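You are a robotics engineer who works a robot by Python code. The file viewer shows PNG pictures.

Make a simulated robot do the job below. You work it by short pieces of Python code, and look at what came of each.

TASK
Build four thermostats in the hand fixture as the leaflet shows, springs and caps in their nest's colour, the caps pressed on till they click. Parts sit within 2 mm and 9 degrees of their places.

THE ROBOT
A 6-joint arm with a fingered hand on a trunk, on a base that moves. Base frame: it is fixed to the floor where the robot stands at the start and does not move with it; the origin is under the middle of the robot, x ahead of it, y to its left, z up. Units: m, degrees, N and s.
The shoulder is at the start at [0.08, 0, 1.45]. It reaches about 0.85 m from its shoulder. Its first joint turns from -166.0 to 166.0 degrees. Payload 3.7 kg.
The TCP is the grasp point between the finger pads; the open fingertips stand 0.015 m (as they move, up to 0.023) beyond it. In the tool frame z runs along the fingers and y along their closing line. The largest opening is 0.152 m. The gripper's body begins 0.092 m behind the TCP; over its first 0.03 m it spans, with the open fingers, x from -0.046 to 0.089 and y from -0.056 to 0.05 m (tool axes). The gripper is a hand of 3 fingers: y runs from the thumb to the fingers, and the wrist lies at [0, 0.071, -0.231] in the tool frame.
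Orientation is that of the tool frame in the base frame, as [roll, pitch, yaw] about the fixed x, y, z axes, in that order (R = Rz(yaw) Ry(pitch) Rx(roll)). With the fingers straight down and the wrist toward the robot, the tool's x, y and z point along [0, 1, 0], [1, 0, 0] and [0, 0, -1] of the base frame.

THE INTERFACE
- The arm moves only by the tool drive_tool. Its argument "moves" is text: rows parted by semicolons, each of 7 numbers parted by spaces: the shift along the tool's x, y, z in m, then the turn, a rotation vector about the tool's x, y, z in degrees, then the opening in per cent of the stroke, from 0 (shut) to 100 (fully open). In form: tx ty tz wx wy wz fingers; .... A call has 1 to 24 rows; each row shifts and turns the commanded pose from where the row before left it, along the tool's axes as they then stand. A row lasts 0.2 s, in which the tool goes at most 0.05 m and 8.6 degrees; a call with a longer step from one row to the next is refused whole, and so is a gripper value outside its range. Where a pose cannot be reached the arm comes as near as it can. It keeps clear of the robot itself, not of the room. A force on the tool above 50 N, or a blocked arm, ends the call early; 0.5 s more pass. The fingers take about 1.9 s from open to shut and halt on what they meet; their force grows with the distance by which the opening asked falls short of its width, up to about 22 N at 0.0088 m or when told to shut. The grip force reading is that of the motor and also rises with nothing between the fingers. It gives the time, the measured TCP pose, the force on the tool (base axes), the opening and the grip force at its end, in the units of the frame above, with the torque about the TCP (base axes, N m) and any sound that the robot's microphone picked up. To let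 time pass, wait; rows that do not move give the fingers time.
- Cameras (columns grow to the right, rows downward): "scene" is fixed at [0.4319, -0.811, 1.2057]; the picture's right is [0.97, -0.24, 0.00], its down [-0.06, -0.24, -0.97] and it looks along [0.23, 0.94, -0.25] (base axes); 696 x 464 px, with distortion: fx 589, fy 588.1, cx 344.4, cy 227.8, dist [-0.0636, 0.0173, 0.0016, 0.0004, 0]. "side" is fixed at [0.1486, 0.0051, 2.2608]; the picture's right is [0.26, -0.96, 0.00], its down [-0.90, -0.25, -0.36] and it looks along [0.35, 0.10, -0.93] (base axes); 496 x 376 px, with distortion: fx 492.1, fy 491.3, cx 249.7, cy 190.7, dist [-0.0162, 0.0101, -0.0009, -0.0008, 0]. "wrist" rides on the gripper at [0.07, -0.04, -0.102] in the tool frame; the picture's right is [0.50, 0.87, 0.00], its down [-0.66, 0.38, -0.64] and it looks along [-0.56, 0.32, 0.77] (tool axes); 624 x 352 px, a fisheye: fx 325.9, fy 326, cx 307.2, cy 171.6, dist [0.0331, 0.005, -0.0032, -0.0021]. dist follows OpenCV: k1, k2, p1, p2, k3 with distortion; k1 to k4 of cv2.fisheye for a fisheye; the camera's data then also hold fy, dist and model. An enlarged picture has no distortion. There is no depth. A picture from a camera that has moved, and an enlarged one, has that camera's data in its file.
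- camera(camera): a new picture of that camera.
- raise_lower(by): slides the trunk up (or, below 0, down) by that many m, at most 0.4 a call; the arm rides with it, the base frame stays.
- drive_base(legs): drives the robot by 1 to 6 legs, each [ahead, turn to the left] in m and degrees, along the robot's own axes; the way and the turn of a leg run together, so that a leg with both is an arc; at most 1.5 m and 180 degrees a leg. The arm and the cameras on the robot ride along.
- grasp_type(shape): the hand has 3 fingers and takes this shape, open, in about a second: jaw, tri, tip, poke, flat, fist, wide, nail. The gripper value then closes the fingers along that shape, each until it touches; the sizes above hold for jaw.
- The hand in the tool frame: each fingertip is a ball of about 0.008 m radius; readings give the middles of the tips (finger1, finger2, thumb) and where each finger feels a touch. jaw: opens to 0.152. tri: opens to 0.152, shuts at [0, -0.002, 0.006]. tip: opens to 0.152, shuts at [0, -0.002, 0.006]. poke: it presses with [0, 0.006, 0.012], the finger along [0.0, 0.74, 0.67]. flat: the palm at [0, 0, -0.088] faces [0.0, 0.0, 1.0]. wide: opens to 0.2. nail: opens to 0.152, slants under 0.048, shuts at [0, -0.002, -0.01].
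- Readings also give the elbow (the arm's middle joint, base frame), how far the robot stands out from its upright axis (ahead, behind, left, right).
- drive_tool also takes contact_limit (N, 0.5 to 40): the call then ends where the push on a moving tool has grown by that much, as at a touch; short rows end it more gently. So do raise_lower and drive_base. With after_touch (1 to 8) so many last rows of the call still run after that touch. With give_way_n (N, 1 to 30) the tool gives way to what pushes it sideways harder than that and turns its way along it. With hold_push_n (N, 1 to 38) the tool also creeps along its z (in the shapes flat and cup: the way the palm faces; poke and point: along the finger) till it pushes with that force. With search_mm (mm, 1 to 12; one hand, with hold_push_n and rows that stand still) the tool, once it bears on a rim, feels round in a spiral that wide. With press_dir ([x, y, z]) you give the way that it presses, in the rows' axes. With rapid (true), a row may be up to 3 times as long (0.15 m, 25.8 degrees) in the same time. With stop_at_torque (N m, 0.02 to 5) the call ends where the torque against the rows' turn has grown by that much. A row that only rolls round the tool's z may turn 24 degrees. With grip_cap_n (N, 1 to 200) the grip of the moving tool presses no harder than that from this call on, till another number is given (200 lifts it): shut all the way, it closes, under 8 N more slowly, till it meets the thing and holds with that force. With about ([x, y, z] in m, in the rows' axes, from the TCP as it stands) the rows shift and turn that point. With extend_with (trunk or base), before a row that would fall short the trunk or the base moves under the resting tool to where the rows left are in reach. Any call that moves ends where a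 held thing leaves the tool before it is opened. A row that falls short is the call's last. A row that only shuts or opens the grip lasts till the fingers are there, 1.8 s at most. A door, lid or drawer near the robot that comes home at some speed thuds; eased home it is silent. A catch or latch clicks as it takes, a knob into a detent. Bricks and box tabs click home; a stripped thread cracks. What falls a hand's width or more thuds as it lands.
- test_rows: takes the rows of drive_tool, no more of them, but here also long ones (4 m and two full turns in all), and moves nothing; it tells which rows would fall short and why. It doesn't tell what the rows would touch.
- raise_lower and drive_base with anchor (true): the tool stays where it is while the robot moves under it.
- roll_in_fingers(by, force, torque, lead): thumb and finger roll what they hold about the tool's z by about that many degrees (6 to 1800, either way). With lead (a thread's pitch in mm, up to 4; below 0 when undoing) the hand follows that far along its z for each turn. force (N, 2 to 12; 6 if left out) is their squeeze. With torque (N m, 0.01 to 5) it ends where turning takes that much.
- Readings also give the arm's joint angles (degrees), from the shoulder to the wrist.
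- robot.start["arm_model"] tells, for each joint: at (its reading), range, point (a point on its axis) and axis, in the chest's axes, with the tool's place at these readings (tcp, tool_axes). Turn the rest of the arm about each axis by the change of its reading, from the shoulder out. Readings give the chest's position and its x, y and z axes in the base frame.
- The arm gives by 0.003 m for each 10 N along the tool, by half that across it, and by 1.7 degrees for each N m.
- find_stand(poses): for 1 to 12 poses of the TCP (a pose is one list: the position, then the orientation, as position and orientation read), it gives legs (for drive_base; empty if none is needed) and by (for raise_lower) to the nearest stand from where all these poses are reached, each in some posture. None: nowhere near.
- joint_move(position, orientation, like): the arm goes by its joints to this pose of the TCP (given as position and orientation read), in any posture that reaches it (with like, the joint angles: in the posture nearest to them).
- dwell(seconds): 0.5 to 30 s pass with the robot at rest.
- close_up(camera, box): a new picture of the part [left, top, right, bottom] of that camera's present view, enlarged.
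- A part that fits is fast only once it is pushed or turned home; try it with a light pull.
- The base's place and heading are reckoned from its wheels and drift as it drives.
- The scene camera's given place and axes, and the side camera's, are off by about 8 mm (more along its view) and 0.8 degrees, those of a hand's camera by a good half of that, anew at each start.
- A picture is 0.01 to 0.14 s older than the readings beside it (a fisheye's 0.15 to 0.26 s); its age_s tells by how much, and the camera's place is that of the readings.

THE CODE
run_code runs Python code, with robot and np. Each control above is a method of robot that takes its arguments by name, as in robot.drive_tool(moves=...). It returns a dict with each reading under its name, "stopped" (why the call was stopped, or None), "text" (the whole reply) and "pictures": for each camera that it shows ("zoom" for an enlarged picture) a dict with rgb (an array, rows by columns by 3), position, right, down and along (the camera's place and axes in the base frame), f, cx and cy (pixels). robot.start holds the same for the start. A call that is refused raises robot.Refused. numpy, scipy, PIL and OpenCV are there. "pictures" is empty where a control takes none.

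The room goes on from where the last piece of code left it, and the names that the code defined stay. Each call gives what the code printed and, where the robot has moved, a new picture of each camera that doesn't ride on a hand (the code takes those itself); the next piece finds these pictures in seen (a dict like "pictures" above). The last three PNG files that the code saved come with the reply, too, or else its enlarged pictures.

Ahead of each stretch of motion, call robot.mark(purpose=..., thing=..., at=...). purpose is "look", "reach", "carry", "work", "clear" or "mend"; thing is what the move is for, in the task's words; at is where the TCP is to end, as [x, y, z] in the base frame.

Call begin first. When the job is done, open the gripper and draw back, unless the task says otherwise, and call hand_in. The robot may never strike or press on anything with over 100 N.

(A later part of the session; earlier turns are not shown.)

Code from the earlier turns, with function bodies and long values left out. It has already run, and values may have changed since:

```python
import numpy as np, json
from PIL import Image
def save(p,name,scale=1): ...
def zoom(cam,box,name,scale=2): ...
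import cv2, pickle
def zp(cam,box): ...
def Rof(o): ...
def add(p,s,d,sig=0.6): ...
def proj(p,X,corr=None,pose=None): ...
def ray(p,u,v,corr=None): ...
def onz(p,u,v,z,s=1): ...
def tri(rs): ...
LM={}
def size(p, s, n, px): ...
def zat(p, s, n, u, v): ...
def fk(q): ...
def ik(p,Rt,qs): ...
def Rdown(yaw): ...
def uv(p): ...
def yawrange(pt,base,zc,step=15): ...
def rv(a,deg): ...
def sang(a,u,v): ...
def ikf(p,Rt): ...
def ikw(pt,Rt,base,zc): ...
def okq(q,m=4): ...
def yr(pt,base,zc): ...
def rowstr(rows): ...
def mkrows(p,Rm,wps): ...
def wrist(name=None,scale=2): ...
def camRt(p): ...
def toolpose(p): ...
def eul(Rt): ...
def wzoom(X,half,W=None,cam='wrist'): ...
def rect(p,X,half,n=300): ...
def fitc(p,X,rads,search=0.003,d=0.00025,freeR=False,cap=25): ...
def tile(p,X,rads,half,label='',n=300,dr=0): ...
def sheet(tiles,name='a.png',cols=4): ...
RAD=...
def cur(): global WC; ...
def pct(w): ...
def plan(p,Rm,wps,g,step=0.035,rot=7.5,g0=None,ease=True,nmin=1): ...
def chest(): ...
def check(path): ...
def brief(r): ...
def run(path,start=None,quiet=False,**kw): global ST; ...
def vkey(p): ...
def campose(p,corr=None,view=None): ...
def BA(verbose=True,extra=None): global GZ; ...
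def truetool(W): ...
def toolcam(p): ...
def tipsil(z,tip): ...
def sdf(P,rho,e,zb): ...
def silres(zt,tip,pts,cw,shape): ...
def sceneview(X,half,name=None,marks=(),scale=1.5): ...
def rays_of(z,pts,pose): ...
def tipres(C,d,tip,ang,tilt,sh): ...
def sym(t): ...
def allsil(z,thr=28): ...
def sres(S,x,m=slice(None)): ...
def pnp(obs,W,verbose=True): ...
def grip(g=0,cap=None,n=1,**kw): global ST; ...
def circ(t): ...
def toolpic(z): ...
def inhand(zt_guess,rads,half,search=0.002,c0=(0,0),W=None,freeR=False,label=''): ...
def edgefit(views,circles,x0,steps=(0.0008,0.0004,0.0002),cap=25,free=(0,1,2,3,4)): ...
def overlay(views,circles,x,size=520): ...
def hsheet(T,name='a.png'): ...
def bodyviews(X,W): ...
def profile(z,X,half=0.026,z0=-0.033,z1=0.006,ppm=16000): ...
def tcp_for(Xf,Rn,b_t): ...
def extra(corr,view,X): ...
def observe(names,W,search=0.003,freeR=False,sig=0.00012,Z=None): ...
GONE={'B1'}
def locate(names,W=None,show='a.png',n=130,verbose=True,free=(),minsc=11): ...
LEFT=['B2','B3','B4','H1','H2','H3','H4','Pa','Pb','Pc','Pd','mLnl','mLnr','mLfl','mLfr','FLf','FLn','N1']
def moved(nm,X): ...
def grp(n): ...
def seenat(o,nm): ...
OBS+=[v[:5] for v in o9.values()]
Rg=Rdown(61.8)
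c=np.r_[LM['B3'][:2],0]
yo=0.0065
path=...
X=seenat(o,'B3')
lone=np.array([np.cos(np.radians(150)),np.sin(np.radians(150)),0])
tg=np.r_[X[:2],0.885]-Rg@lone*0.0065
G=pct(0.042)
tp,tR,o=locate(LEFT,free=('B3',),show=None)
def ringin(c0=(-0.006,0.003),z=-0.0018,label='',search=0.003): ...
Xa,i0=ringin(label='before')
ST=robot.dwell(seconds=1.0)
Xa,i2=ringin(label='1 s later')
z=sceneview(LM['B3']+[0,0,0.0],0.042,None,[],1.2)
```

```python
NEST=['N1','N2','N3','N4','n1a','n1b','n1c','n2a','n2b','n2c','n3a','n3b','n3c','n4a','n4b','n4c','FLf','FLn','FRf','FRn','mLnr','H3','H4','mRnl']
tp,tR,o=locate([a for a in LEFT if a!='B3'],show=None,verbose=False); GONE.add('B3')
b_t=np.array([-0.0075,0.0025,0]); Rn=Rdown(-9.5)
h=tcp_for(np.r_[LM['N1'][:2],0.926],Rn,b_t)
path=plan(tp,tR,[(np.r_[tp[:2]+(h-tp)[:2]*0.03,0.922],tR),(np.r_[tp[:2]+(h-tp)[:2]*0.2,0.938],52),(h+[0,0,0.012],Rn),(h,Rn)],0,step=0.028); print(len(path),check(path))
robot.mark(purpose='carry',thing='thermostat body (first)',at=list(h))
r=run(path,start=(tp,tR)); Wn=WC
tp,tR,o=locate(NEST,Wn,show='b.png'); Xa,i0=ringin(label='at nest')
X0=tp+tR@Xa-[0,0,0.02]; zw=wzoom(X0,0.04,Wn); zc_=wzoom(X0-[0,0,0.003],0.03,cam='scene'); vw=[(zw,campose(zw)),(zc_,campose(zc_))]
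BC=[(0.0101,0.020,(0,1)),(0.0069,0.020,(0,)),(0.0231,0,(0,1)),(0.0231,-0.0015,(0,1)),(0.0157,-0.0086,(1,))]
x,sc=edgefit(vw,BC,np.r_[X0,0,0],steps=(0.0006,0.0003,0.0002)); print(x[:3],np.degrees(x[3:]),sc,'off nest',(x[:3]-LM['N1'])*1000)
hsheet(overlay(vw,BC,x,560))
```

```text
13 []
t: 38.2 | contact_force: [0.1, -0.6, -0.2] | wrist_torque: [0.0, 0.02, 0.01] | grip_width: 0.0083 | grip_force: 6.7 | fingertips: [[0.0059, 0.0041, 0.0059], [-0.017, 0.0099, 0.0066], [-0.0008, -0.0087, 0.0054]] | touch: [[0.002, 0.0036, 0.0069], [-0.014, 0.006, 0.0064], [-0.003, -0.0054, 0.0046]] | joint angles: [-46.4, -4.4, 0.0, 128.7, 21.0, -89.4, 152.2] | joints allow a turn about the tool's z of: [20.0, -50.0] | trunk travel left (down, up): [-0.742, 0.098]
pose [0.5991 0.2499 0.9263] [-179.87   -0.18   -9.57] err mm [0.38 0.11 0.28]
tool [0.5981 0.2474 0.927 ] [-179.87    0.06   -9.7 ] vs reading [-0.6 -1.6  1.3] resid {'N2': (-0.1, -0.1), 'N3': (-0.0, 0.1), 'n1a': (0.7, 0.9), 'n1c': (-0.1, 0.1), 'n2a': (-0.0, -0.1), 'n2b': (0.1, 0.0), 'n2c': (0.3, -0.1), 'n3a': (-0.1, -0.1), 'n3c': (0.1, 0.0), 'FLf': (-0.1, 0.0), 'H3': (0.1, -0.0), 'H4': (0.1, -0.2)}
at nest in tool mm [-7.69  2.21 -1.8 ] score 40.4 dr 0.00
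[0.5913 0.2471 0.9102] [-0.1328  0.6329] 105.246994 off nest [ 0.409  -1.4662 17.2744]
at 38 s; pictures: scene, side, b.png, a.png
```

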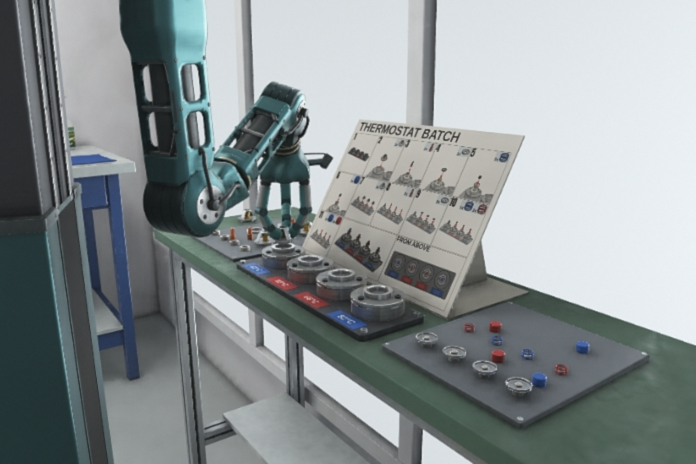

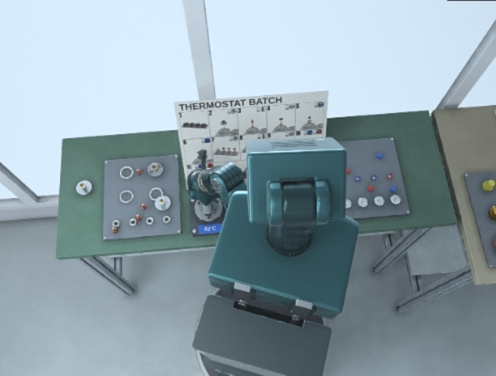

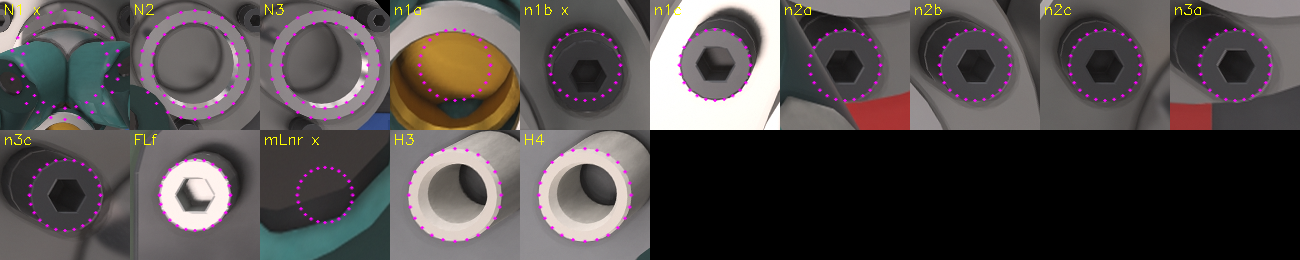

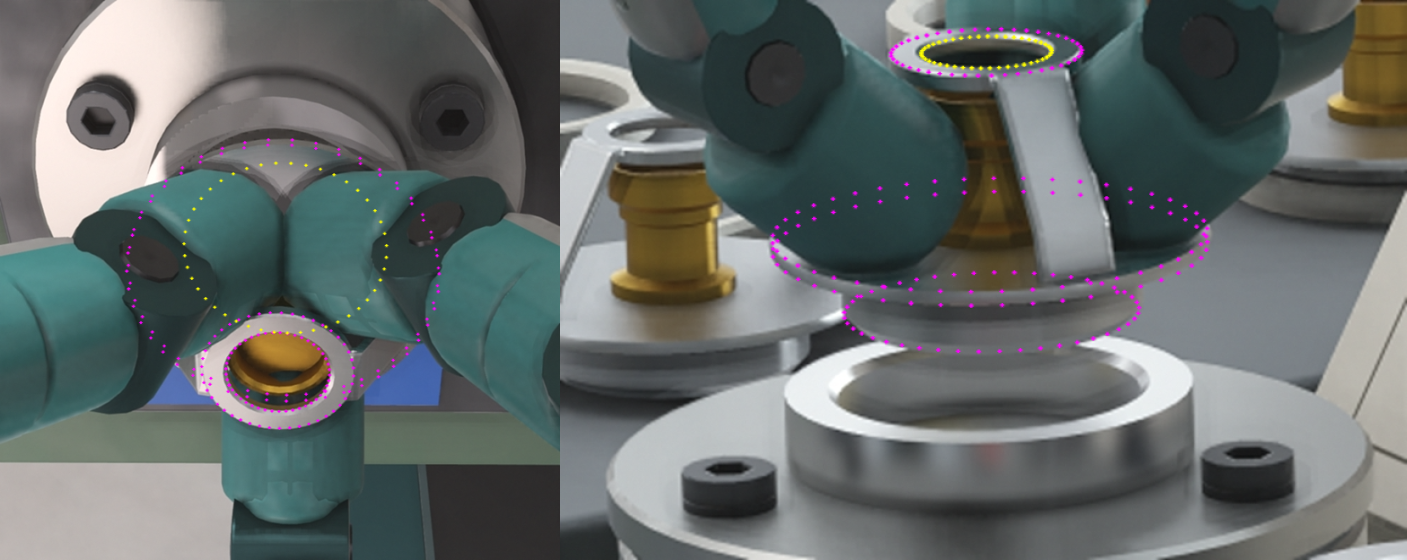

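```python
s_=560/460; A=onz(zc_,(1076-560),271,x[2],s_); d=A-x[:3]; print('strap dir',np.degrees(np.arctan2(d[1],d[0]))%180,np.linalg.norm(d))
OBS+=[v[:5] for k,v in o.items() if k not in('n1a',)]
e=np.r_[(LM['N1']-x[:3])[:2],0]; t0=tp.copy()
robot.mark(purpose='carry',thing='thermostat body (first)',at=list(t0+e-[0,0,0.016]))
path=[(t0+e*f-[0,0,dz],tR,0) for f,dz in [(0.6,0.002),(1,0.0045),(1,0.0065)]]+[(t0+e-[0,0,dz],tR,0) for dz in np.arange(0.008,0.0195,0.0015)]
r=run(path,start=(tp,tR),contact_limit=3); Wn=WC
tp,tR,o=locate([a for a in NEST if a not in('n1a','N1')],Wn,show=None); Xa,i0=ringin(label='seated',z=-0.0032)
print('ring',tp+tR@Xa,LM['N1'])
z=sceneview(LM['N1']+[0,0,0.008],0.035,'a.png',[],1.2)
```

```text
strap dir 110.45312709463163 0.01834098974527473
t: 40.2 | contact_force: [-0.4, 0.7, -0.5] | wrist_torque: [0.01, 0.03, 0.01] | grip_width: 0.0083 | grip_force: 6.0 | fingertips: [[0.0059, 0.0041, 0.0059], [-0.017, 0.0099, 0.0066], [-0.0008, -0.0087, 0.0054]] | touch: [[0.0017, 0.003, 0.0077], [-0.014, 0.0063, 0.0049], [-0.004, -0.0041, 0.0031]] | joint angles: [-46.8, -5.1, 0.0, 126.8, 20.8, -86.9, 151.5] | joints allow a turn about the tool's z of: [20.0, -50.0] | trunk travel left (down, up): [-0.742, 0.098] | stopped in row 8: the force on the tool changed by as much as was asked; the commanded pose now lies on the row's line, as far along as the tool got
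pose [0.5982 0.2503 0.9159] [-179.89   -0.26   -9.46] err mm [0.44 1.37 7.38]
tool [0.5976 0.2493 0.9159] [-179.94   -0.09   -9.54] vs reading [-0.1 -0.6  0.5] resid {'N2': (-0.1, -0.1), 'N3': (-0.0, 0.1), 'n1c': (-0.1, 0.0), 'n2a': (-0.0, 0.0), 'n2b': (0.0, -0.0), 'n3a': (-0.0, 0.0), 'n3c': (0.1, 0.0), 'FLf': (-0.0, 0.0), 'FLn': (-0.4, 0.0), 'H3': (0.1, -0.0), 'H4': (0.2, -0.2)}
seated in tool mm [-6.44  1.68 -3.2 ] score 44.0 dr 0.00
ring [0.591  0.2487 0.9191] [0.5909 0.2485 0.8929]
at 40 s; pictures: scene, side, a.png
```

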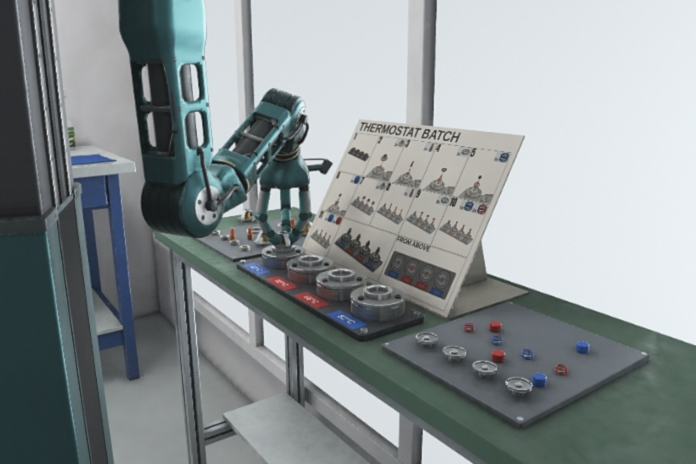

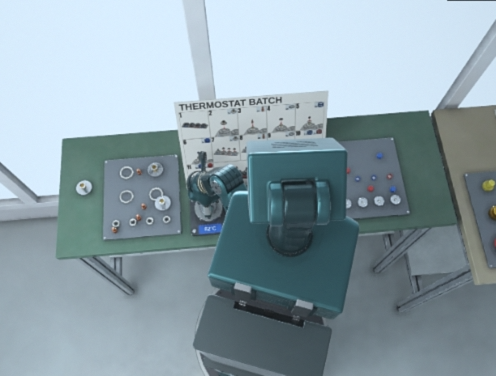

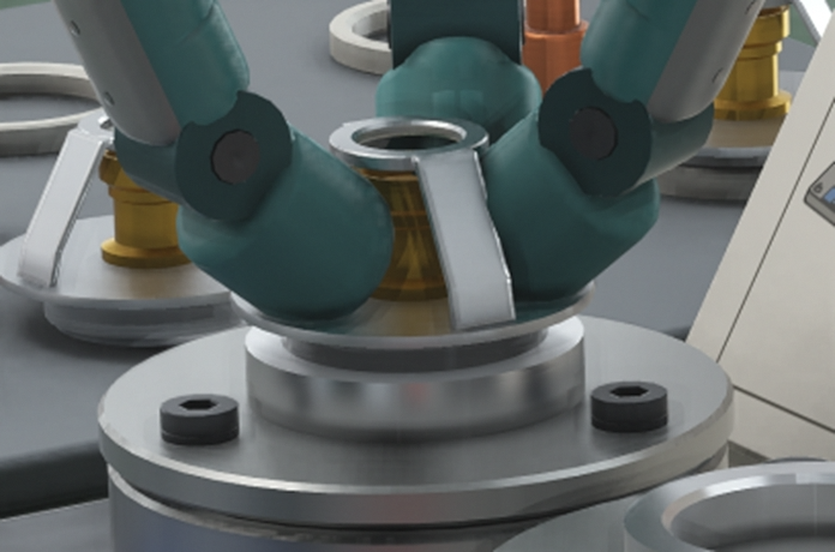

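```python
def bodyfit(tp,tR,Xa,W,name='a.png'):
    X0=tp+tR@Xa-[0,0,0.02]; zw=wzoom(X0,0.04,W); zc_=wzoom(X0-[0,0,0.001],0.03,cam='scene'); vw=[(zw,campose(zw)),(zc_,campose(zc_))]
    res=[edgefit(vw,BC,np.r_[X0,np.radians(t)],steps=(0.0006,0.0003,0.0002)) for t in ([0,0],[2,-2],[-2,-2])]
    for x,sc in res: print(x[:3],np.degrees(x[3:]).round(1),round(float(sc),1))
    x=max(res,key=lambda a:a[1])[0]
    if name: hsheet(overlay(vw,BC,x,560),name)
    return x,zc_
x,zc_=bodyfit(tp,tR,Xa,Wn); print('off nest',(x[:3]-LM['N1'])*1000)
```

```text
[0.5909 0.249  0.8993] [-0.   0.7] 102.1
[0.5909 0.249  0.8993] [0.  0.7] 101.8
[0.5909 0.249  0.8993] [-0.1  0.7] 102.3
off nest [-0.0044  0.4202  6.3422]
at 40 s; pictures: a.png
```

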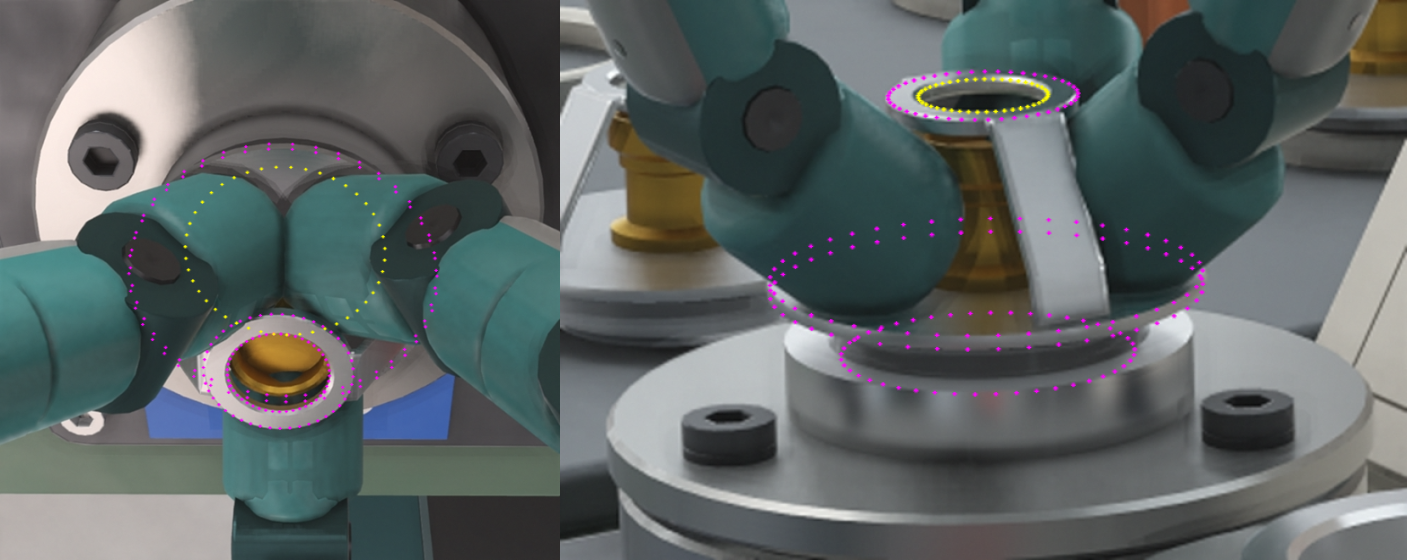

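```python
robot.mark(purpose='work',thing='thermostat body (first): press into nest',at=list(tp-[0,0,0.005]))
e=np.array([0,-0.0003,0]); t0=tp.copy()
path=[(t0+e-[0,0,dz],tR,0) for dz in np.arange(0.001,0.0095,0.001)]
r=run(path,start=(tp,tR),contact_limit=10); Wn=WC
tp,tR,o=locate([a for a in NEST if a not in('n1a','N1')],Wn,show=None); Xa,i0=ringin(label='seated',z=-0.0032)
print('ring',tp+tR@Xa,LM['N1'])
z=sceneview(LM['N1']+[0,0,0.008],0.035,'a.png',[],1.2)
```

```text
t: 42.9 | contact_force: [0.6, -0.4, 0.2] | wrist_torque: [0.01, -0.02, 0.0] | grip_width: 0.0084 | grip_force: 5.9 | fingertips: [[0.0059, 0.0041, 0.0059], [-0.0174, 0.0101, 0.0054], [-0.0008, -0.0087, 0.0054]] | touch: [[0.0025, 0.0042, 0.008], [-0.0144, 0.0063, 0.0065], [-0.0028, -0.0057, 0.0042]] | joint angles: [-46.8, -5.4, 0.0, 126.0, 20.9, -85.8, 151.1] | joints allow a turn about the tool's z of: [20.0, -50.0] | trunk travel left (down, up): [-0.742, 0.098] | stopped in row 9: the force on the tool changed by as much as was asked; the commanded pose now lies on the row's line, as far along as the tool got
pose [0.5978 0.2508 0.912 ] [-179.88   -0.23   -9.44] err mm [0.22 1.74 5.11]
tool [0.5977 0.2492 0.9111] [-179.93   -0.1    -9.53] vs reading [0.1 0.1 0.3] resid {'N2': (-0.1, -0.2), 'N3': (-0.1, 0.0), 'n1c': (-0.1, 0.1), 'n2a': (0.0, 0.0), 'n2b': (0.0, -0.0), 'n2c': (0.3, -0.1), 'n3a': (-0.0, 0.1), 'n3c': (0.1, 0.0), 'FLf': (-0.1, 0.0), 'FLn': (-0.1, 0.1), 'H3': (0.1, -0.0), 'H4': (0.1, -0.2)}
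seated in tool mm [-6.76  1.56 -3.2 ] score 43.6 dr 0.00
ring [0.5908 0.2488 0.9143] [0.5909 0.2485 0.8929]
at 43 s; pictures: scene, side, a.png
```

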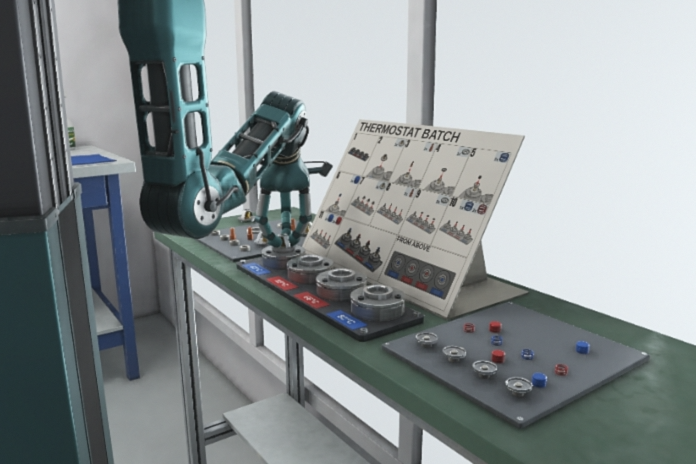

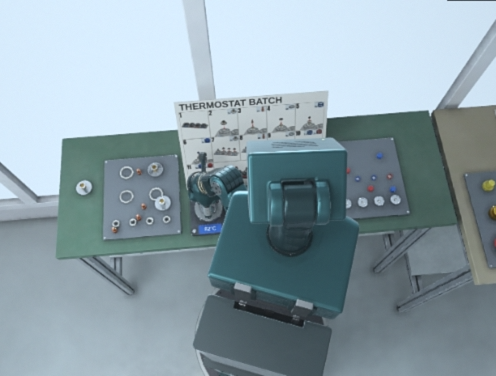

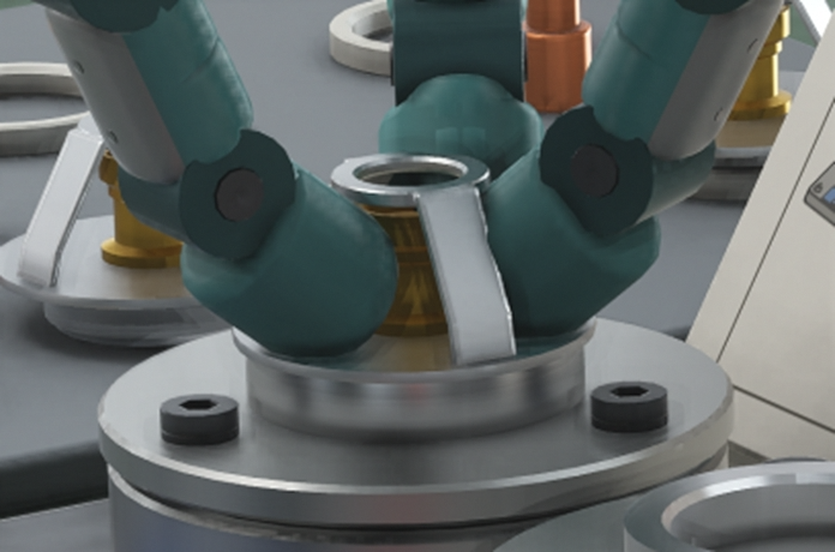

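```python
MAT=GZ['mat']-0.0005
robot.mark(purpose='clear',thing='thermostat body (first)',at=list(tp+[0,0,0.035]))
G=pct(0.042)
path=[(tp+[0,0,0.0006],tR,G)]*4+[(tp+[0,0,dz],tR,G) for dz in (0.006,0.02,0.034)]
r=run(path,start=(tp,tR),quiet=True); Wn=WC
LM['T1']=np.r_[LM['N1'][:2],LM['N1'][2]+0.0214]; RAD['T']=RAD['B']
tp,tR,o=locate([a for a in NEST if a!='N1']+['T1'],Wn,show=None,free=('T1',))
zw=wzoom(LM['T1']-[0,0,0.006],0.016,Wn); zc_=wzoom(LM['T1']-[0,0,0.012],0.028,cam='scene')
T=[rect(zw,LM['T1']-[0,0,dz],0.012,300) for dz in (0,0.0037,0.006,0.008)]
for t in T:
    for rr in (0.0062,): cv2.circle(t,(150,150),int(rr/0.012*150),(255,0,255),1)
Image.fromarray(np.hstack([np.vstack([np.hstack(T[:2]),np.hstack(T[2:])]),cv2.resize(profile(zc_,LM['T1']),(800,600))])).save('a.png')
```

```text
pose [0.5976 0.2499 0.9439] [-179.93   -0.28   -9.41] err mm [-0.13  0.69 -1.23]
tool [0.5979 0.2485 0.9438] [-179.78   -0.22   -9.53] vs reading [-1.  -1.9  0.5] resid {'N2': (-0.1, -0.1), 'N3': (0.0, 0.0), 'n1a': (-0.3, 0.0), 'n1b': (0.0, 0.0), 'n1c': (-0.1, 0.1), 'n2b': (0.1, -0.0), 'n2c': (0.4, -0.1), 'n3a': (-0.1, 0.0), 'n3b': (-0.1, 0.2), 'n3c': (0.2, 0.0), 'FLf': (-0.1, 0.1), 'FLn': (-0.1, 0.1), 'H3': (0.1, -0.1), 'H4': (0.1, -0.2), 'T1': (0.1, 0.3)}
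at 46 s; pictures: scene, side, a.png
```

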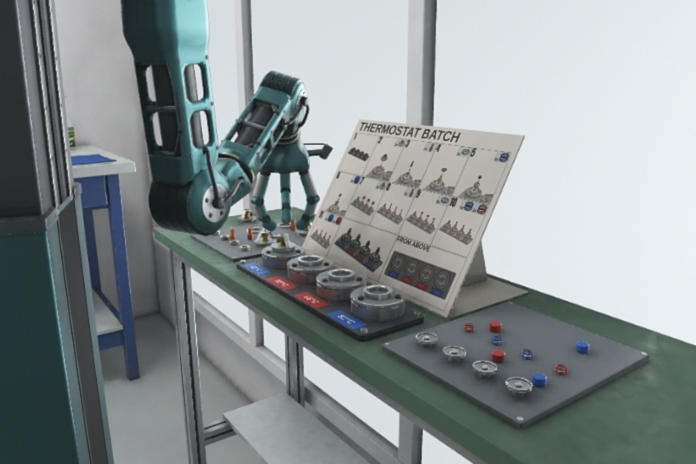

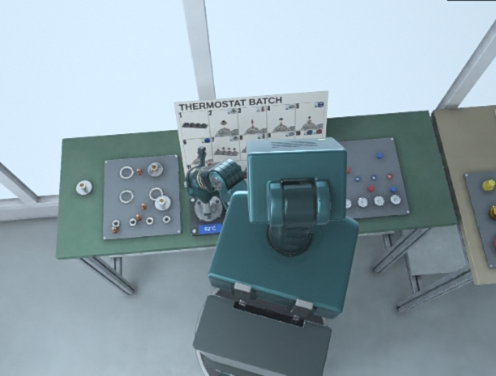

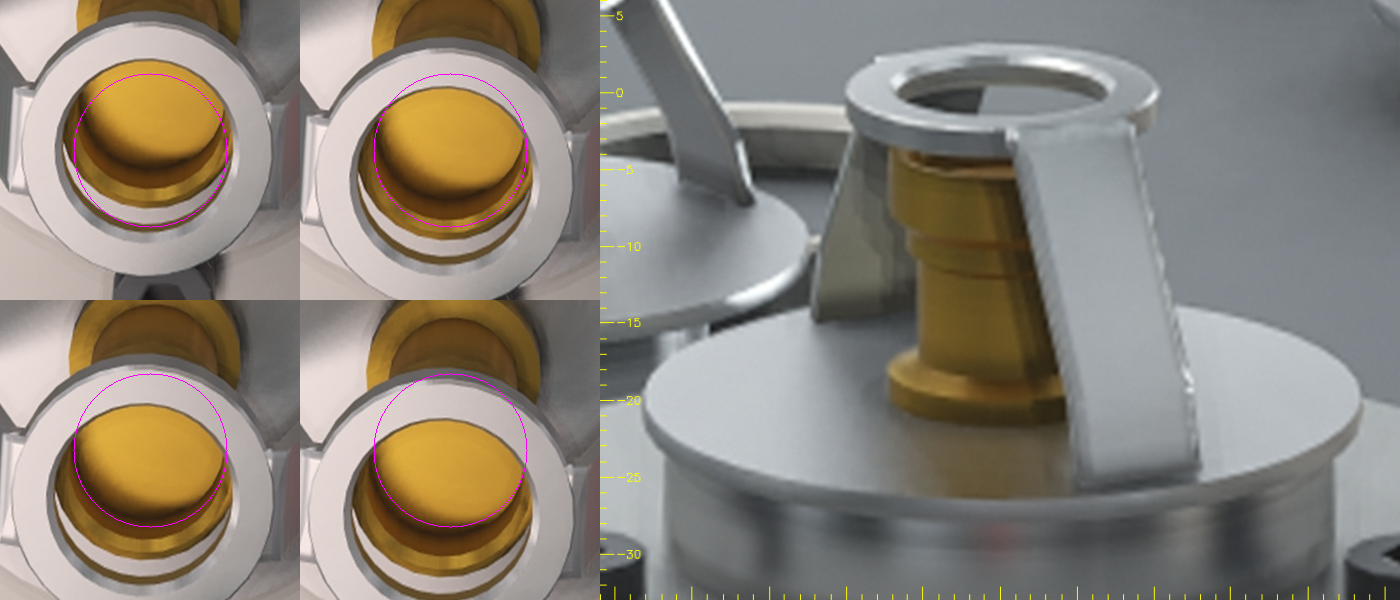

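```python
LM['T1']=seenat(o,'T1'); OBS+=[v[:5] for k,v in o.items() if k!='T1']
def hop(tp,tR,tg,yaw,g,g0=None,zc=None,step=0.035,via=None):
    """rise/keep to travel height, cross, sink onto tg"""
    tg=np.asarray(tg,float); zc=max(tp[2],tg[2]) if zc is None else zc; y0=eul(tR)[2]; d=np.linalg.norm((tg-tp)[:2]); w=[]
    f=min(0.15,0.02/d)
    if zc>tp[2]+0.004: w.append((np.r_[tp[:2]+(tg-tp)[:2]*f,zc],y0+(yaw-y0)*f))
    for v_ in (via or []): w.append(v_)
    if zc>tg[2]+0.004: w.append((np.r_[tg[:2]-(tg-tp)[:2]*f,zc],yaw-(yaw-y0)*f))
    w.append((tg,yaw)); path=plan(tp,tR,w,g,step=step,g0=g0); bad=check(path)
    if bad: print('CHECK',bad)
    return path,bad
G=pct(0.022); tg=np.r_[LM['Pd'][:2],0.912]
robot.mark(purpose='reach',thing='copper piston (first)',at=list(np.r_[tg[:2],0.886]))
path,bad=hop(tp,tR,tg,10,G,g0=pct(0.042),zc=0.935); assert not bad
r=run(path,start=(tp,tR),quiet=True)
tp,tR,o=locate(LEFT,free=('Pd',),show='b.png'); X=seenat(o,'Pd'); print(X,(X-tp)*1000)
```

```text
pose [0.6491 0.4943 0.9118] [179.89   0.24  10.02] err mm [-1.95  1.57 -0.22]
tool [0.6493 0.4929 0.9112] [179.6    0.46   9.76] vs reading [-0.1 -0.8 -0.3] resid {'B4': (0.1, 0.1), 'H1': (-0.0, -0.1), 'H2': (0.1, -0.0), 'H4': (0.2, 0.1), 'Pb': (-0.2, -0.0), 'Pc': (-0.2, 0.1), 'Pd': (-0.1, -0.0), 'mLnr': (-0.1, -0.0), 'mLfr': (0.0, -0.0), 'FLn': (0.1, 0.1)}
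[0.651  0.4927 0.8871] [  1.7016  -0.2259 -24.1262]
at 48 s; pictures: scene, side, b.png
```

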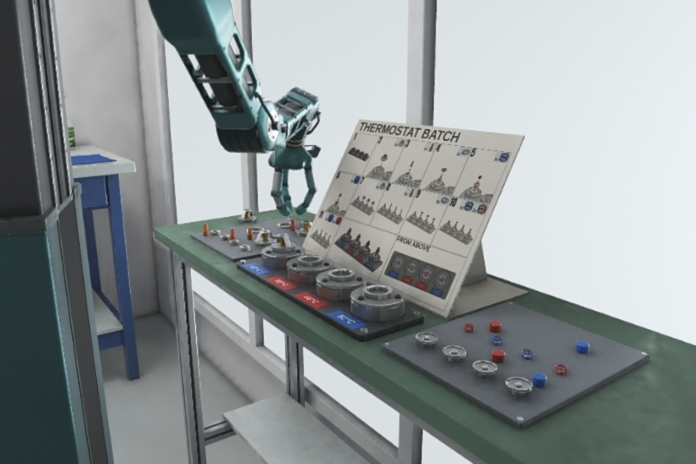

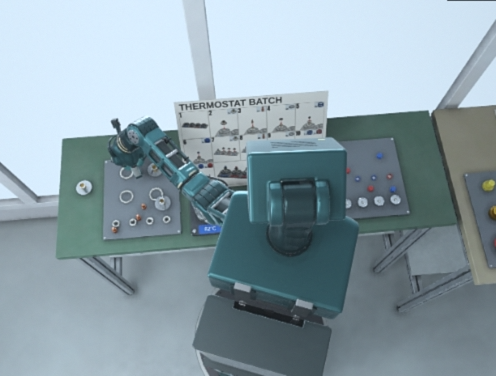

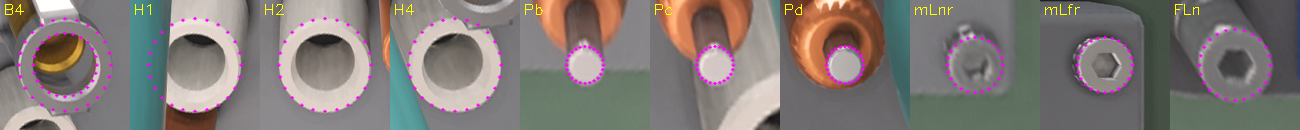

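```python
Rg=Rdown(10); tg=np.r_[X[:2],MAT+0.0283]
r=run(plan(tp,tR,[(np.r_[X[:2],0.901],Rg),(tg,Rg)],G,step=0.009),start=(tp,tR),quiet=True)
tp,tR,o=locate(LEFT,free=('Pd',),show=None); e=X-tp; print('offset',e*1000)
if np.hypot(*e[:2])<0.0012:
    robot.mark(purpose='work',thing='copper piston (first): grip',at=list(tp))
    r=grip(0,5,n=2); print(circ(r['fingertips']))
    tp,tR,o=locate(LEFT,free=('Pd',),show=None); zpin=LM['Pd'][2]-tp[2]; print('pin above TCP',zpin)
    Xa,i0=inhand(-zpin,[0.0016],0.014,label='pin')
    z=sceneview(LM['Pd']-[0,0,0.01],0.035,None,[]); hsheet([cv2.resize(i0,(460,460)),z['rgb']])
```

```text
pose [0.6536 0.4948 0.8876] [-179.68   -0.05   10.01] err mm [2.59 2.15 2.  ]
tool [0.652  0.4946 0.8885] [-179.71    0.09    9.98] vs reading [-0.3 -0.9  1.9] resid {'B4': (0.1, 0.2), 'H2': (0.1, 0.0), 'H4': (0.3, 0.0), 'Pb': (-0.3, -0.1), 'Pc': (0.0, -0.0), 'Pd': (-0.2, -0.0), 'mLnr': (-0.2, -0.1), 'mLfr': (-0.0, -0.0), 'FLn': (0.1, 0.0)}
offset [-0.9549 -1.9307 -1.3902]
at 49 s; pictures: scene, side, 512_zoom.png, 513_zoom.png, 514_zoom.png
```

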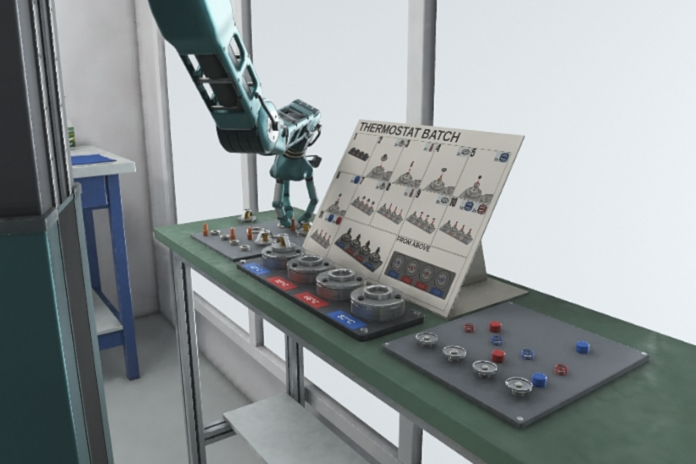

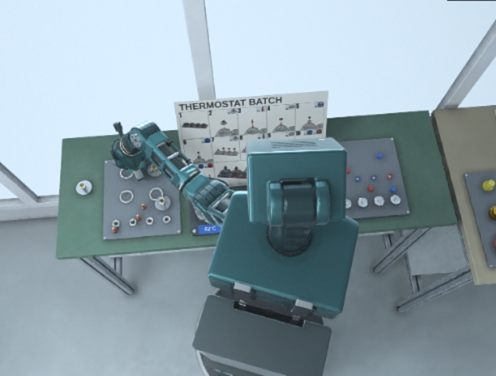

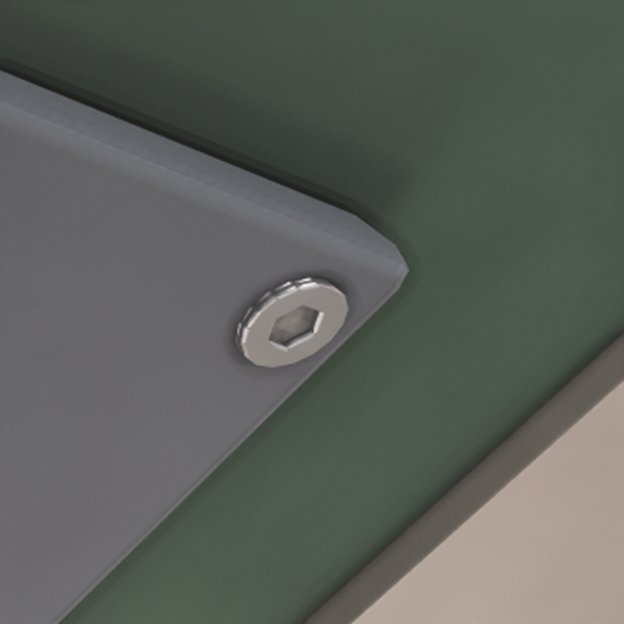

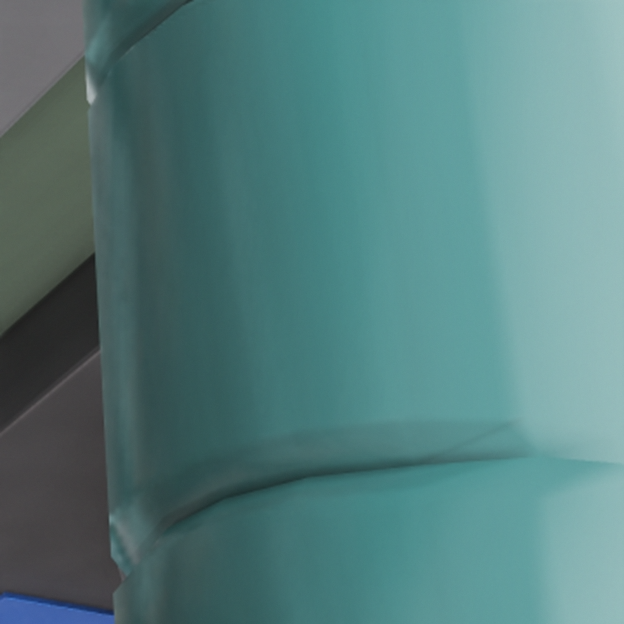

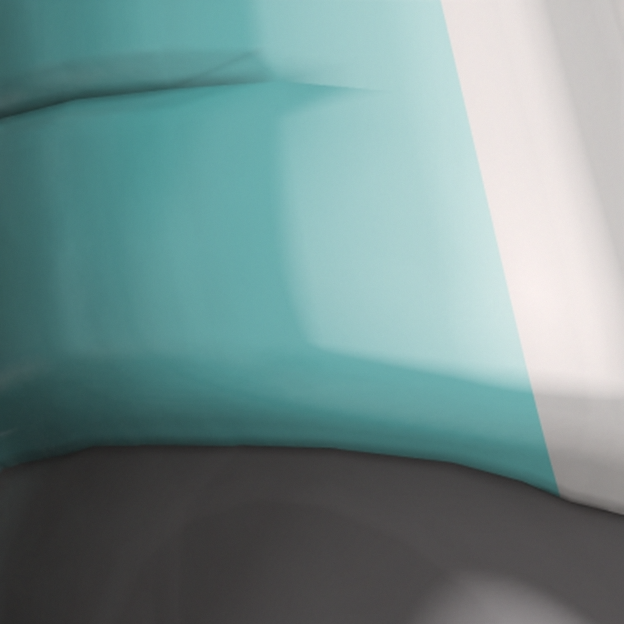

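```python
def blank(): Image.new('RGB',(8,8)).save('a.png')
blank()
r=run(plan(tp,tR,[(tg,tR)],G,step=0.003),start=(tp,tR),quiet=True)
tp,tR,o=locate(LEFT,free=('Pd',),show=None); e=X-tp; print('offset',e*1000)
if np.hypot(*e[:2])<0.0012:
    robot.mark(purpose='work',thing='copper piston (first): grip',at=list(tp))
    r=grip(0,5,n=2); print(circ(r['fingertips']))
    tp,tR,o=locate(LEFT,free=('Pd',),show=None); zpin=LM['Pd'][2]-tp[2]; print('pin above TCP',zpin)
    Xa,i0=inhand(-zpin,[0.0016],0.014,label='pin')
    z=sceneview(LM['Pd']-[0,0,0.01],0.035,None,[]); hsheet([cv2.resize(i0,(460,460)),z['rgb']])
```

```text
pose [0.6509 0.4928 0.8845] [-179.61   -0.03    9.98] err mm [-0.09  0.1  -1.13]
tool [0.6517 0.4924 0.8852] [-179.62    0.04   10.  ] vs reading [-1.  -0.2  2.2] resid {'B4': (0.1, 0.1), 'H2': (0.1, -0.0), 'H3': (0.1, 0.1), 'H4': (0.1, 0.1), 'Pb': (-0.3, -0.1), 'Pc': (0.0, 0.0), 'Pd': (-0.1, -0.0), 'mLnr': (-0.2, -0.2), 'mLfr': (-0.0, -0.0), 'FLn': (0.1, 0.1)}
offset [-0.6837  0.2447  1.9358]
t: 51.5 | contact_force: [-0.6, 0.5, 0.1] | mean force: [-0.04, -0.03, -0.13] | wrist_torque: [-0.02, 0.03, 0.01] | grip_width: 0.0039 | grip_force: 5.1 | fingertips: [[0.0091, 0.0052, 0.006], [-0.0094, 0.0049, 0.0055], [0.0003, -0.0096, 0.0059]] | touch: [[0.0046, 0.0025, 0.0066], [-0.0045, 0.0019, 0.0056], [0.0, -0.0038, 0.0061]] | joint angles: [-59.6, 34.8, 0.0, 61.3, 27.4, -65.8, 134.9] | joints allow a turn about the tool's z of: [30.0, -50.0] | trunk travel left (down, up): [-0.742, 0.098]
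(array([-0.0001,  0.0006]), np.float64(0.010248266758206002))
tool [0.6516 0.4925 0.884 ] [-179.66    0.05   10.  ] vs reading [-0.9 -0.4  1.3] resid {'B4': (0.1, 0.1), 'H2': (0.1, -0.0), 'H4': (0.0, 0.1), 'Pb': (-0.3, -0.1), 'Pc': (0.0, 0.0), 'Pd': (0.1, -0.4), 'mLnr': (-0.0, -0.0), 'mLfr': (-0.0, -0.0), 'FLn': (0.1, 0.0)}
pin above TCP 0.003103662690985498
pin in tool mm [-0.38  0.06 -3.1 ] score 24.7 dr 0.00
at 52 s; pictures: scene, side, a.png
```

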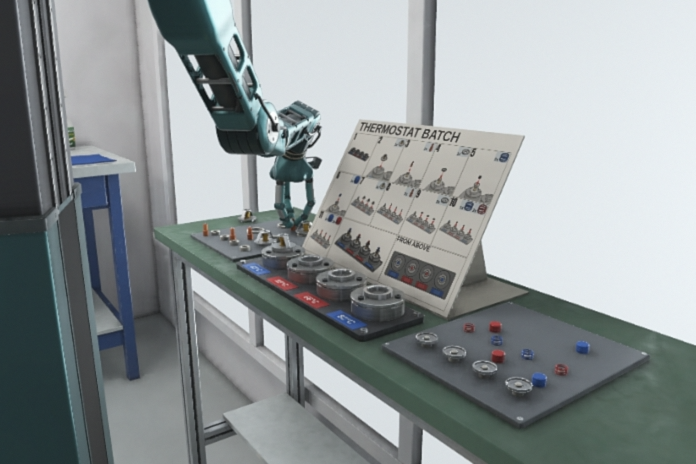

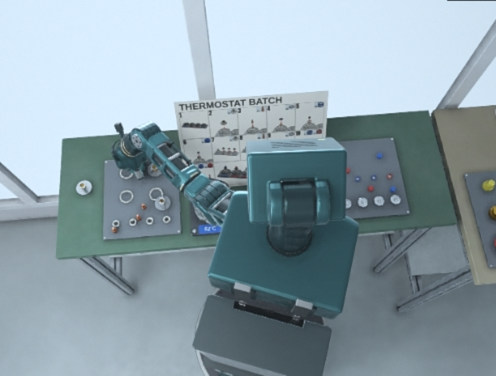

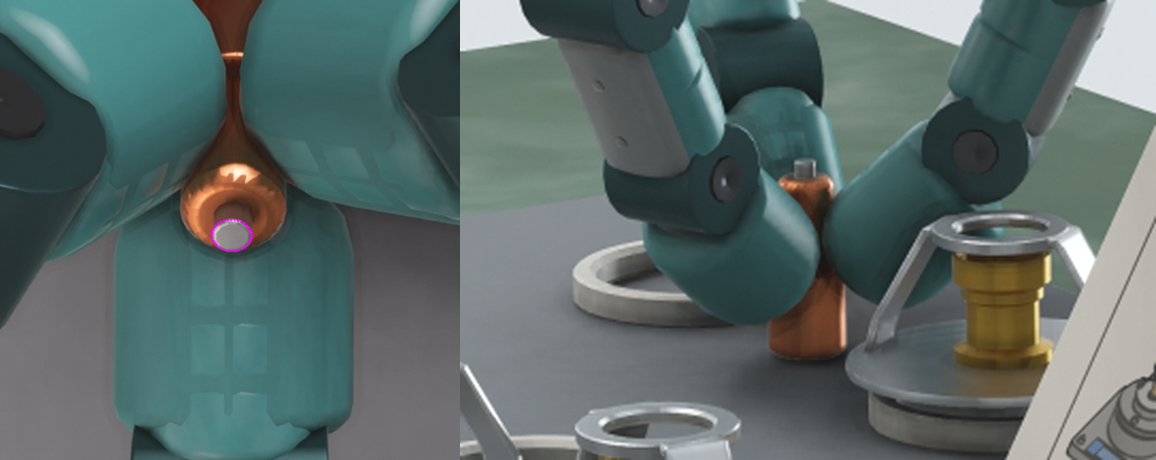

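```python
GONE.add('Pd'); zb=0.0267
tg=np.r_[LM['T1'][:2],LM['T1'][2]+zb+0.005]
robot.mark(purpose='carry',thing='copper piston (first)',at=list(np.r_[tg[:2],0.934]))
path=plan(tp,tR,[(tp+[0,0,0.02],tR),(np.r_[tp[:2]+(tg-tp)[:2]*0.1,0.94],9),(np.r_[tp[:2]+(tg-tp)[:2]*0.9,0.957],0),(tg,0)],0,step=0.03); print(check(path))
r=run(path,start=(tp,tR)); Wn=WC
tp,tR,o=locate([a for a in NEST if a!='N1']+['T1'],Wn,show=None,free=('T1',))
Xa,i0=inhand(-zpin,[0.0016],0.014,label='pin'); Xp=tp+tR@Xa
zw=wzoom(Xp-[0,0,0.02],0.024,Wn); zc_=wzoom(Xp-[0,0,0.02],0.024,cam='scene'); vw=[(zw,campose(zw)),(zc_,campose(zc_))]
PC=[(0.0016,0.0298,(0,1)),(0.0060,0.0003,(0,1)),(0.0058,0.0118,(0,1))]
x,sc=edgefit(vw,PC,np.r_[Xp-[0,0,0.0298],0,0],steps=(0.0005,0.0003,0.0002)); print(x[:3],np.degrees(x[3:]),sc,'off ring',(x[:3]-LM['T1'])*1000)
hsheet(overlay(vw,PC,x,560))
```

```text
[]
t: 54.2 | contact_force: [0.8, 0.0, -0.2] | wrist_torque: [-0.01, -0.03, 0.04] | grip_width: 0.0038 | grip_force: 5.5 | fingertips: [[0.0091, 0.0052, 0.006], [-0.0094, 0.0049, 0.0055], [0.0003, -0.0096, 0.0059]] | touch: [[0.0033, 0.0023, 0.0059], [-0.0038, 0.0015, 0.0063], [0.0004, -0.0043, 0.0053]] | joint angles: [-45.2, -2.2, 0.0, 130.9, 27.1, -97.0, 145.7] | joints allow a turn about the tool's z of: [20.0, -30.0] | trunk travel left (down, up): [-0.742, 0.098]
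pose [0.5936 0.2484 0.9466] [-179.82   -0.42    0.23] err mm [ 2.63 -0.4   0.54]
tool [0.5935 0.2474 0.947 ] [-179.7    -0.46    0.18] vs reading [-1.5 -0.8  1.1] resid {'N2': (-0.0, -0.0), 'N3': (0.0, -0.0), 'n1c': (-0.1, 0.1), 'n2b': (0.1, -0.0), 'n3a': (-0.1, -0.1), 'n3b': (-0.0, 0.1), 'n3c': (0.2, 0.0), 'n4a': (-0.0, -0.1), 'n4c': (0.0, -0.0), 'FLf': (-0.0, 0.1), 'FRn': (-0.0, 0.2), 'mLnr': (-0.2, 0.2), 'H3': (0.1, -0.1), 'H4': (0.1, -0.2), 'mRnl': (-0.2, -0.2)}
pin in tool mm [-0.3   0.06 -3.1 ] score 24.9 dr 0.00
[0.5932 0.2472 0.9196] [ 0.2265 -0.453 ] 61.558258 off ring [ 2.1873 -1.6697  5.3027]
at 54 s; pictures: scene, side, a.png
```

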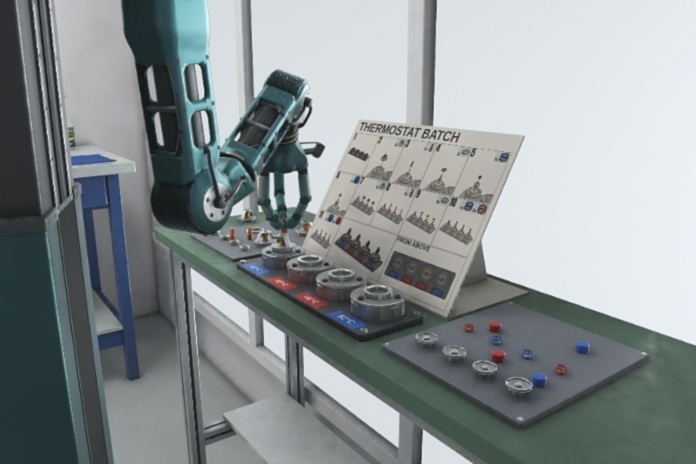

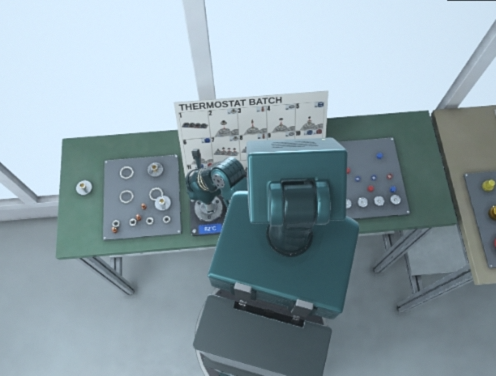

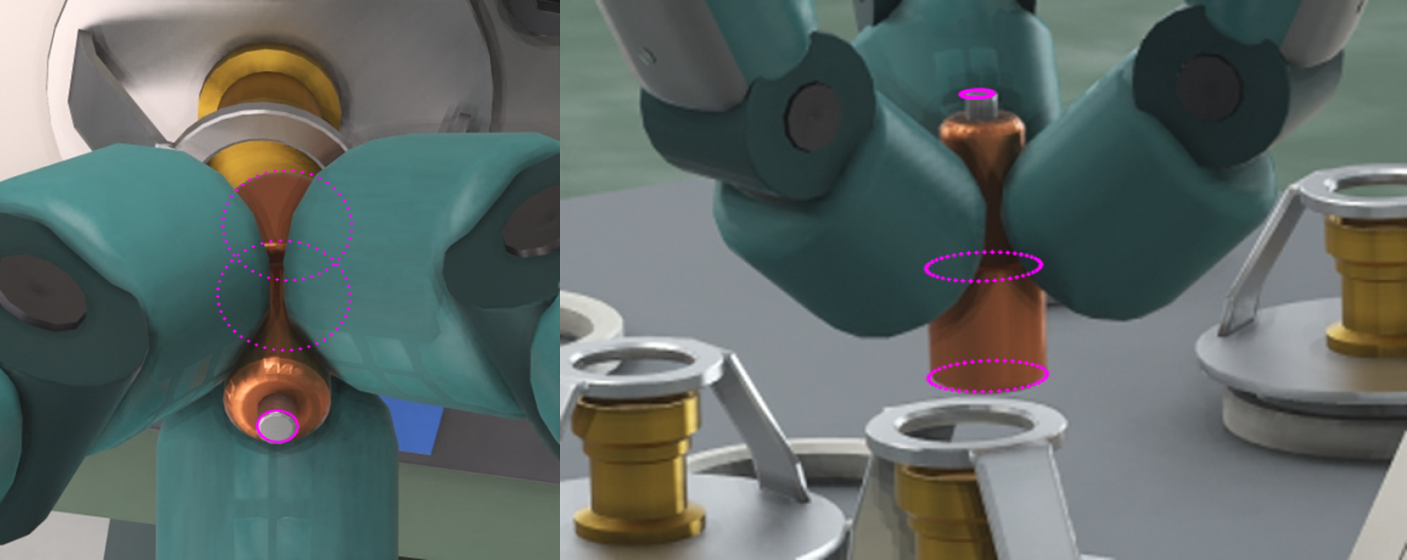

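```python
def nests(ex=()): return [a for a in NEST if a not in ex]
def align(target,b_t,ztcp,names,tol=0.0004,maxit=2):
    """shift so that the held point b_t (tool frame) is over target, sinking to ztcp"""
    global tp,tR,o
    for it in range(maxit):
        e=(np.asarray(target)-(tp+tR@b_t))[:2]
        if np.hypot(*e)<tol: break
        z=ztcp if it==maxit-1 else ztcp+0.35*(tp[2]-ztcp)
        run(plan(tp,tR,[(np.r_[tp[:2]+e,z],tR)],0,step=0.003),start=(tp,tR),quiet=True)
        tp,tR,o=locate(names,show=None,verbose=False); print('  off mm',((tp+tR@b_t)-target)*1000)
def insert(target,b_t,zend,limit,step=0.0012,g=0):
    e=np.r_[(np.asarray(target)-(tp+tR@b_t))[:2],0]; zs=np.arange(tp[2]-step,zend-step/2,-step)
    return run([(np.r_[(tp+e)[:2],z],tR,g) for z in zs],start=(tp,tR),contact_limit=limit)
b_t=tR.T@(x[:3]-tp); print(b_t); NM=nests(('N1',))
align(LM['T1'],b_t,LM['T1'][2]+b_t[2]+0.0015,NM)
r=insert(LM['T1'],b_t,LM['T1'][2]+b_t[2]-0.010,3)
tp,tR,o=locate(NM,show=None); Xa,i0=inhand(-zpin,[0.0016],0.014,label='pin'); print('bottom vs ring',((tp+tR@b_t)-LM['T1'])*1000)
z=sceneview(LM['T1']+[0,0,0.006],0.025,'a.png',[],1)
```

```text
[-0.0006  0.0004  0.0273]
pose [0.5898 0.2504 0.9432] [-179.92   -0.47    0.32] err mm [-1.58  1.26 -1.31]
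  off mm [-0.4167 -0.495   1.6494]
pose [0.5898 0.2505 0.9427] [-179.99   -0.45    0.3 ] err mm [-1.54  1.24 -0.41]
  off mm [-1.032   0.65    1.1126]
t: 58.2 | contact_force: [0.3, -0.7, 1.1] | wrist_torque: [0.0, 0.02, -0.01] | grip_width: 0.0037 | grip_force: 4.8 | fingertips: [[0.0091, 0.0052, 0.006], [-0.0094, 0.0049, 0.0055], [0.0003, -0.0096, 0.0059]] | touch: [[0.0039, 0.0024, 0.006], [-0.0034, 0.0016, 0.0057], [0.0005, -0.0036, 0.0065]] | joint angles: [-45.9, -3.2, 0.0, 129.2, 26.6, -94.3, 144.9] | joints allow a turn about the tool's z of: [20.0, -40.0] | trunk travel left (down, up): [-0.742, 0.098] | stopped in row 9: the force on the tool changed by as much as was asked; the commanded pose now lies on the row's line, as far along as the tool got
pose [0.5911 0.2497 0.9334] [-179.98   -0.48    0.29] err mm [-0.3   0.48  1.43]
tool [0.5914 0.2494 0.9341] [-179.94   -0.36    0.23] vs reading [-0.7 -0.9  0.8] resid {'N2': (-0.0, -0.1), 'N3': (0.0, 0.1), 'n1a': (-0.6, -1.7), 'n1c': (-0.1, 0.1), 'n2b': (0.0, 0.0), 'n3a': (-0.1, -0.1), 'n3b': (0.1, 0.0), 'n3c': (0.1, 0.0), 'n4a': (-0.1, -0.0), 'FLf': (-0.0, 0.1), 'FRn': (-0.2, 0.2), 'H3': (0.0, -0.0), 'H4': (0.1, -0.1)}
pin in tool mm [-0.58  0.06 -3.1 ] score 24.9 dr 0.00
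bottom vs ring [ 0.0182  0.1548 -7.5735]
at 58 s; pictures: scene, side, a.png
```

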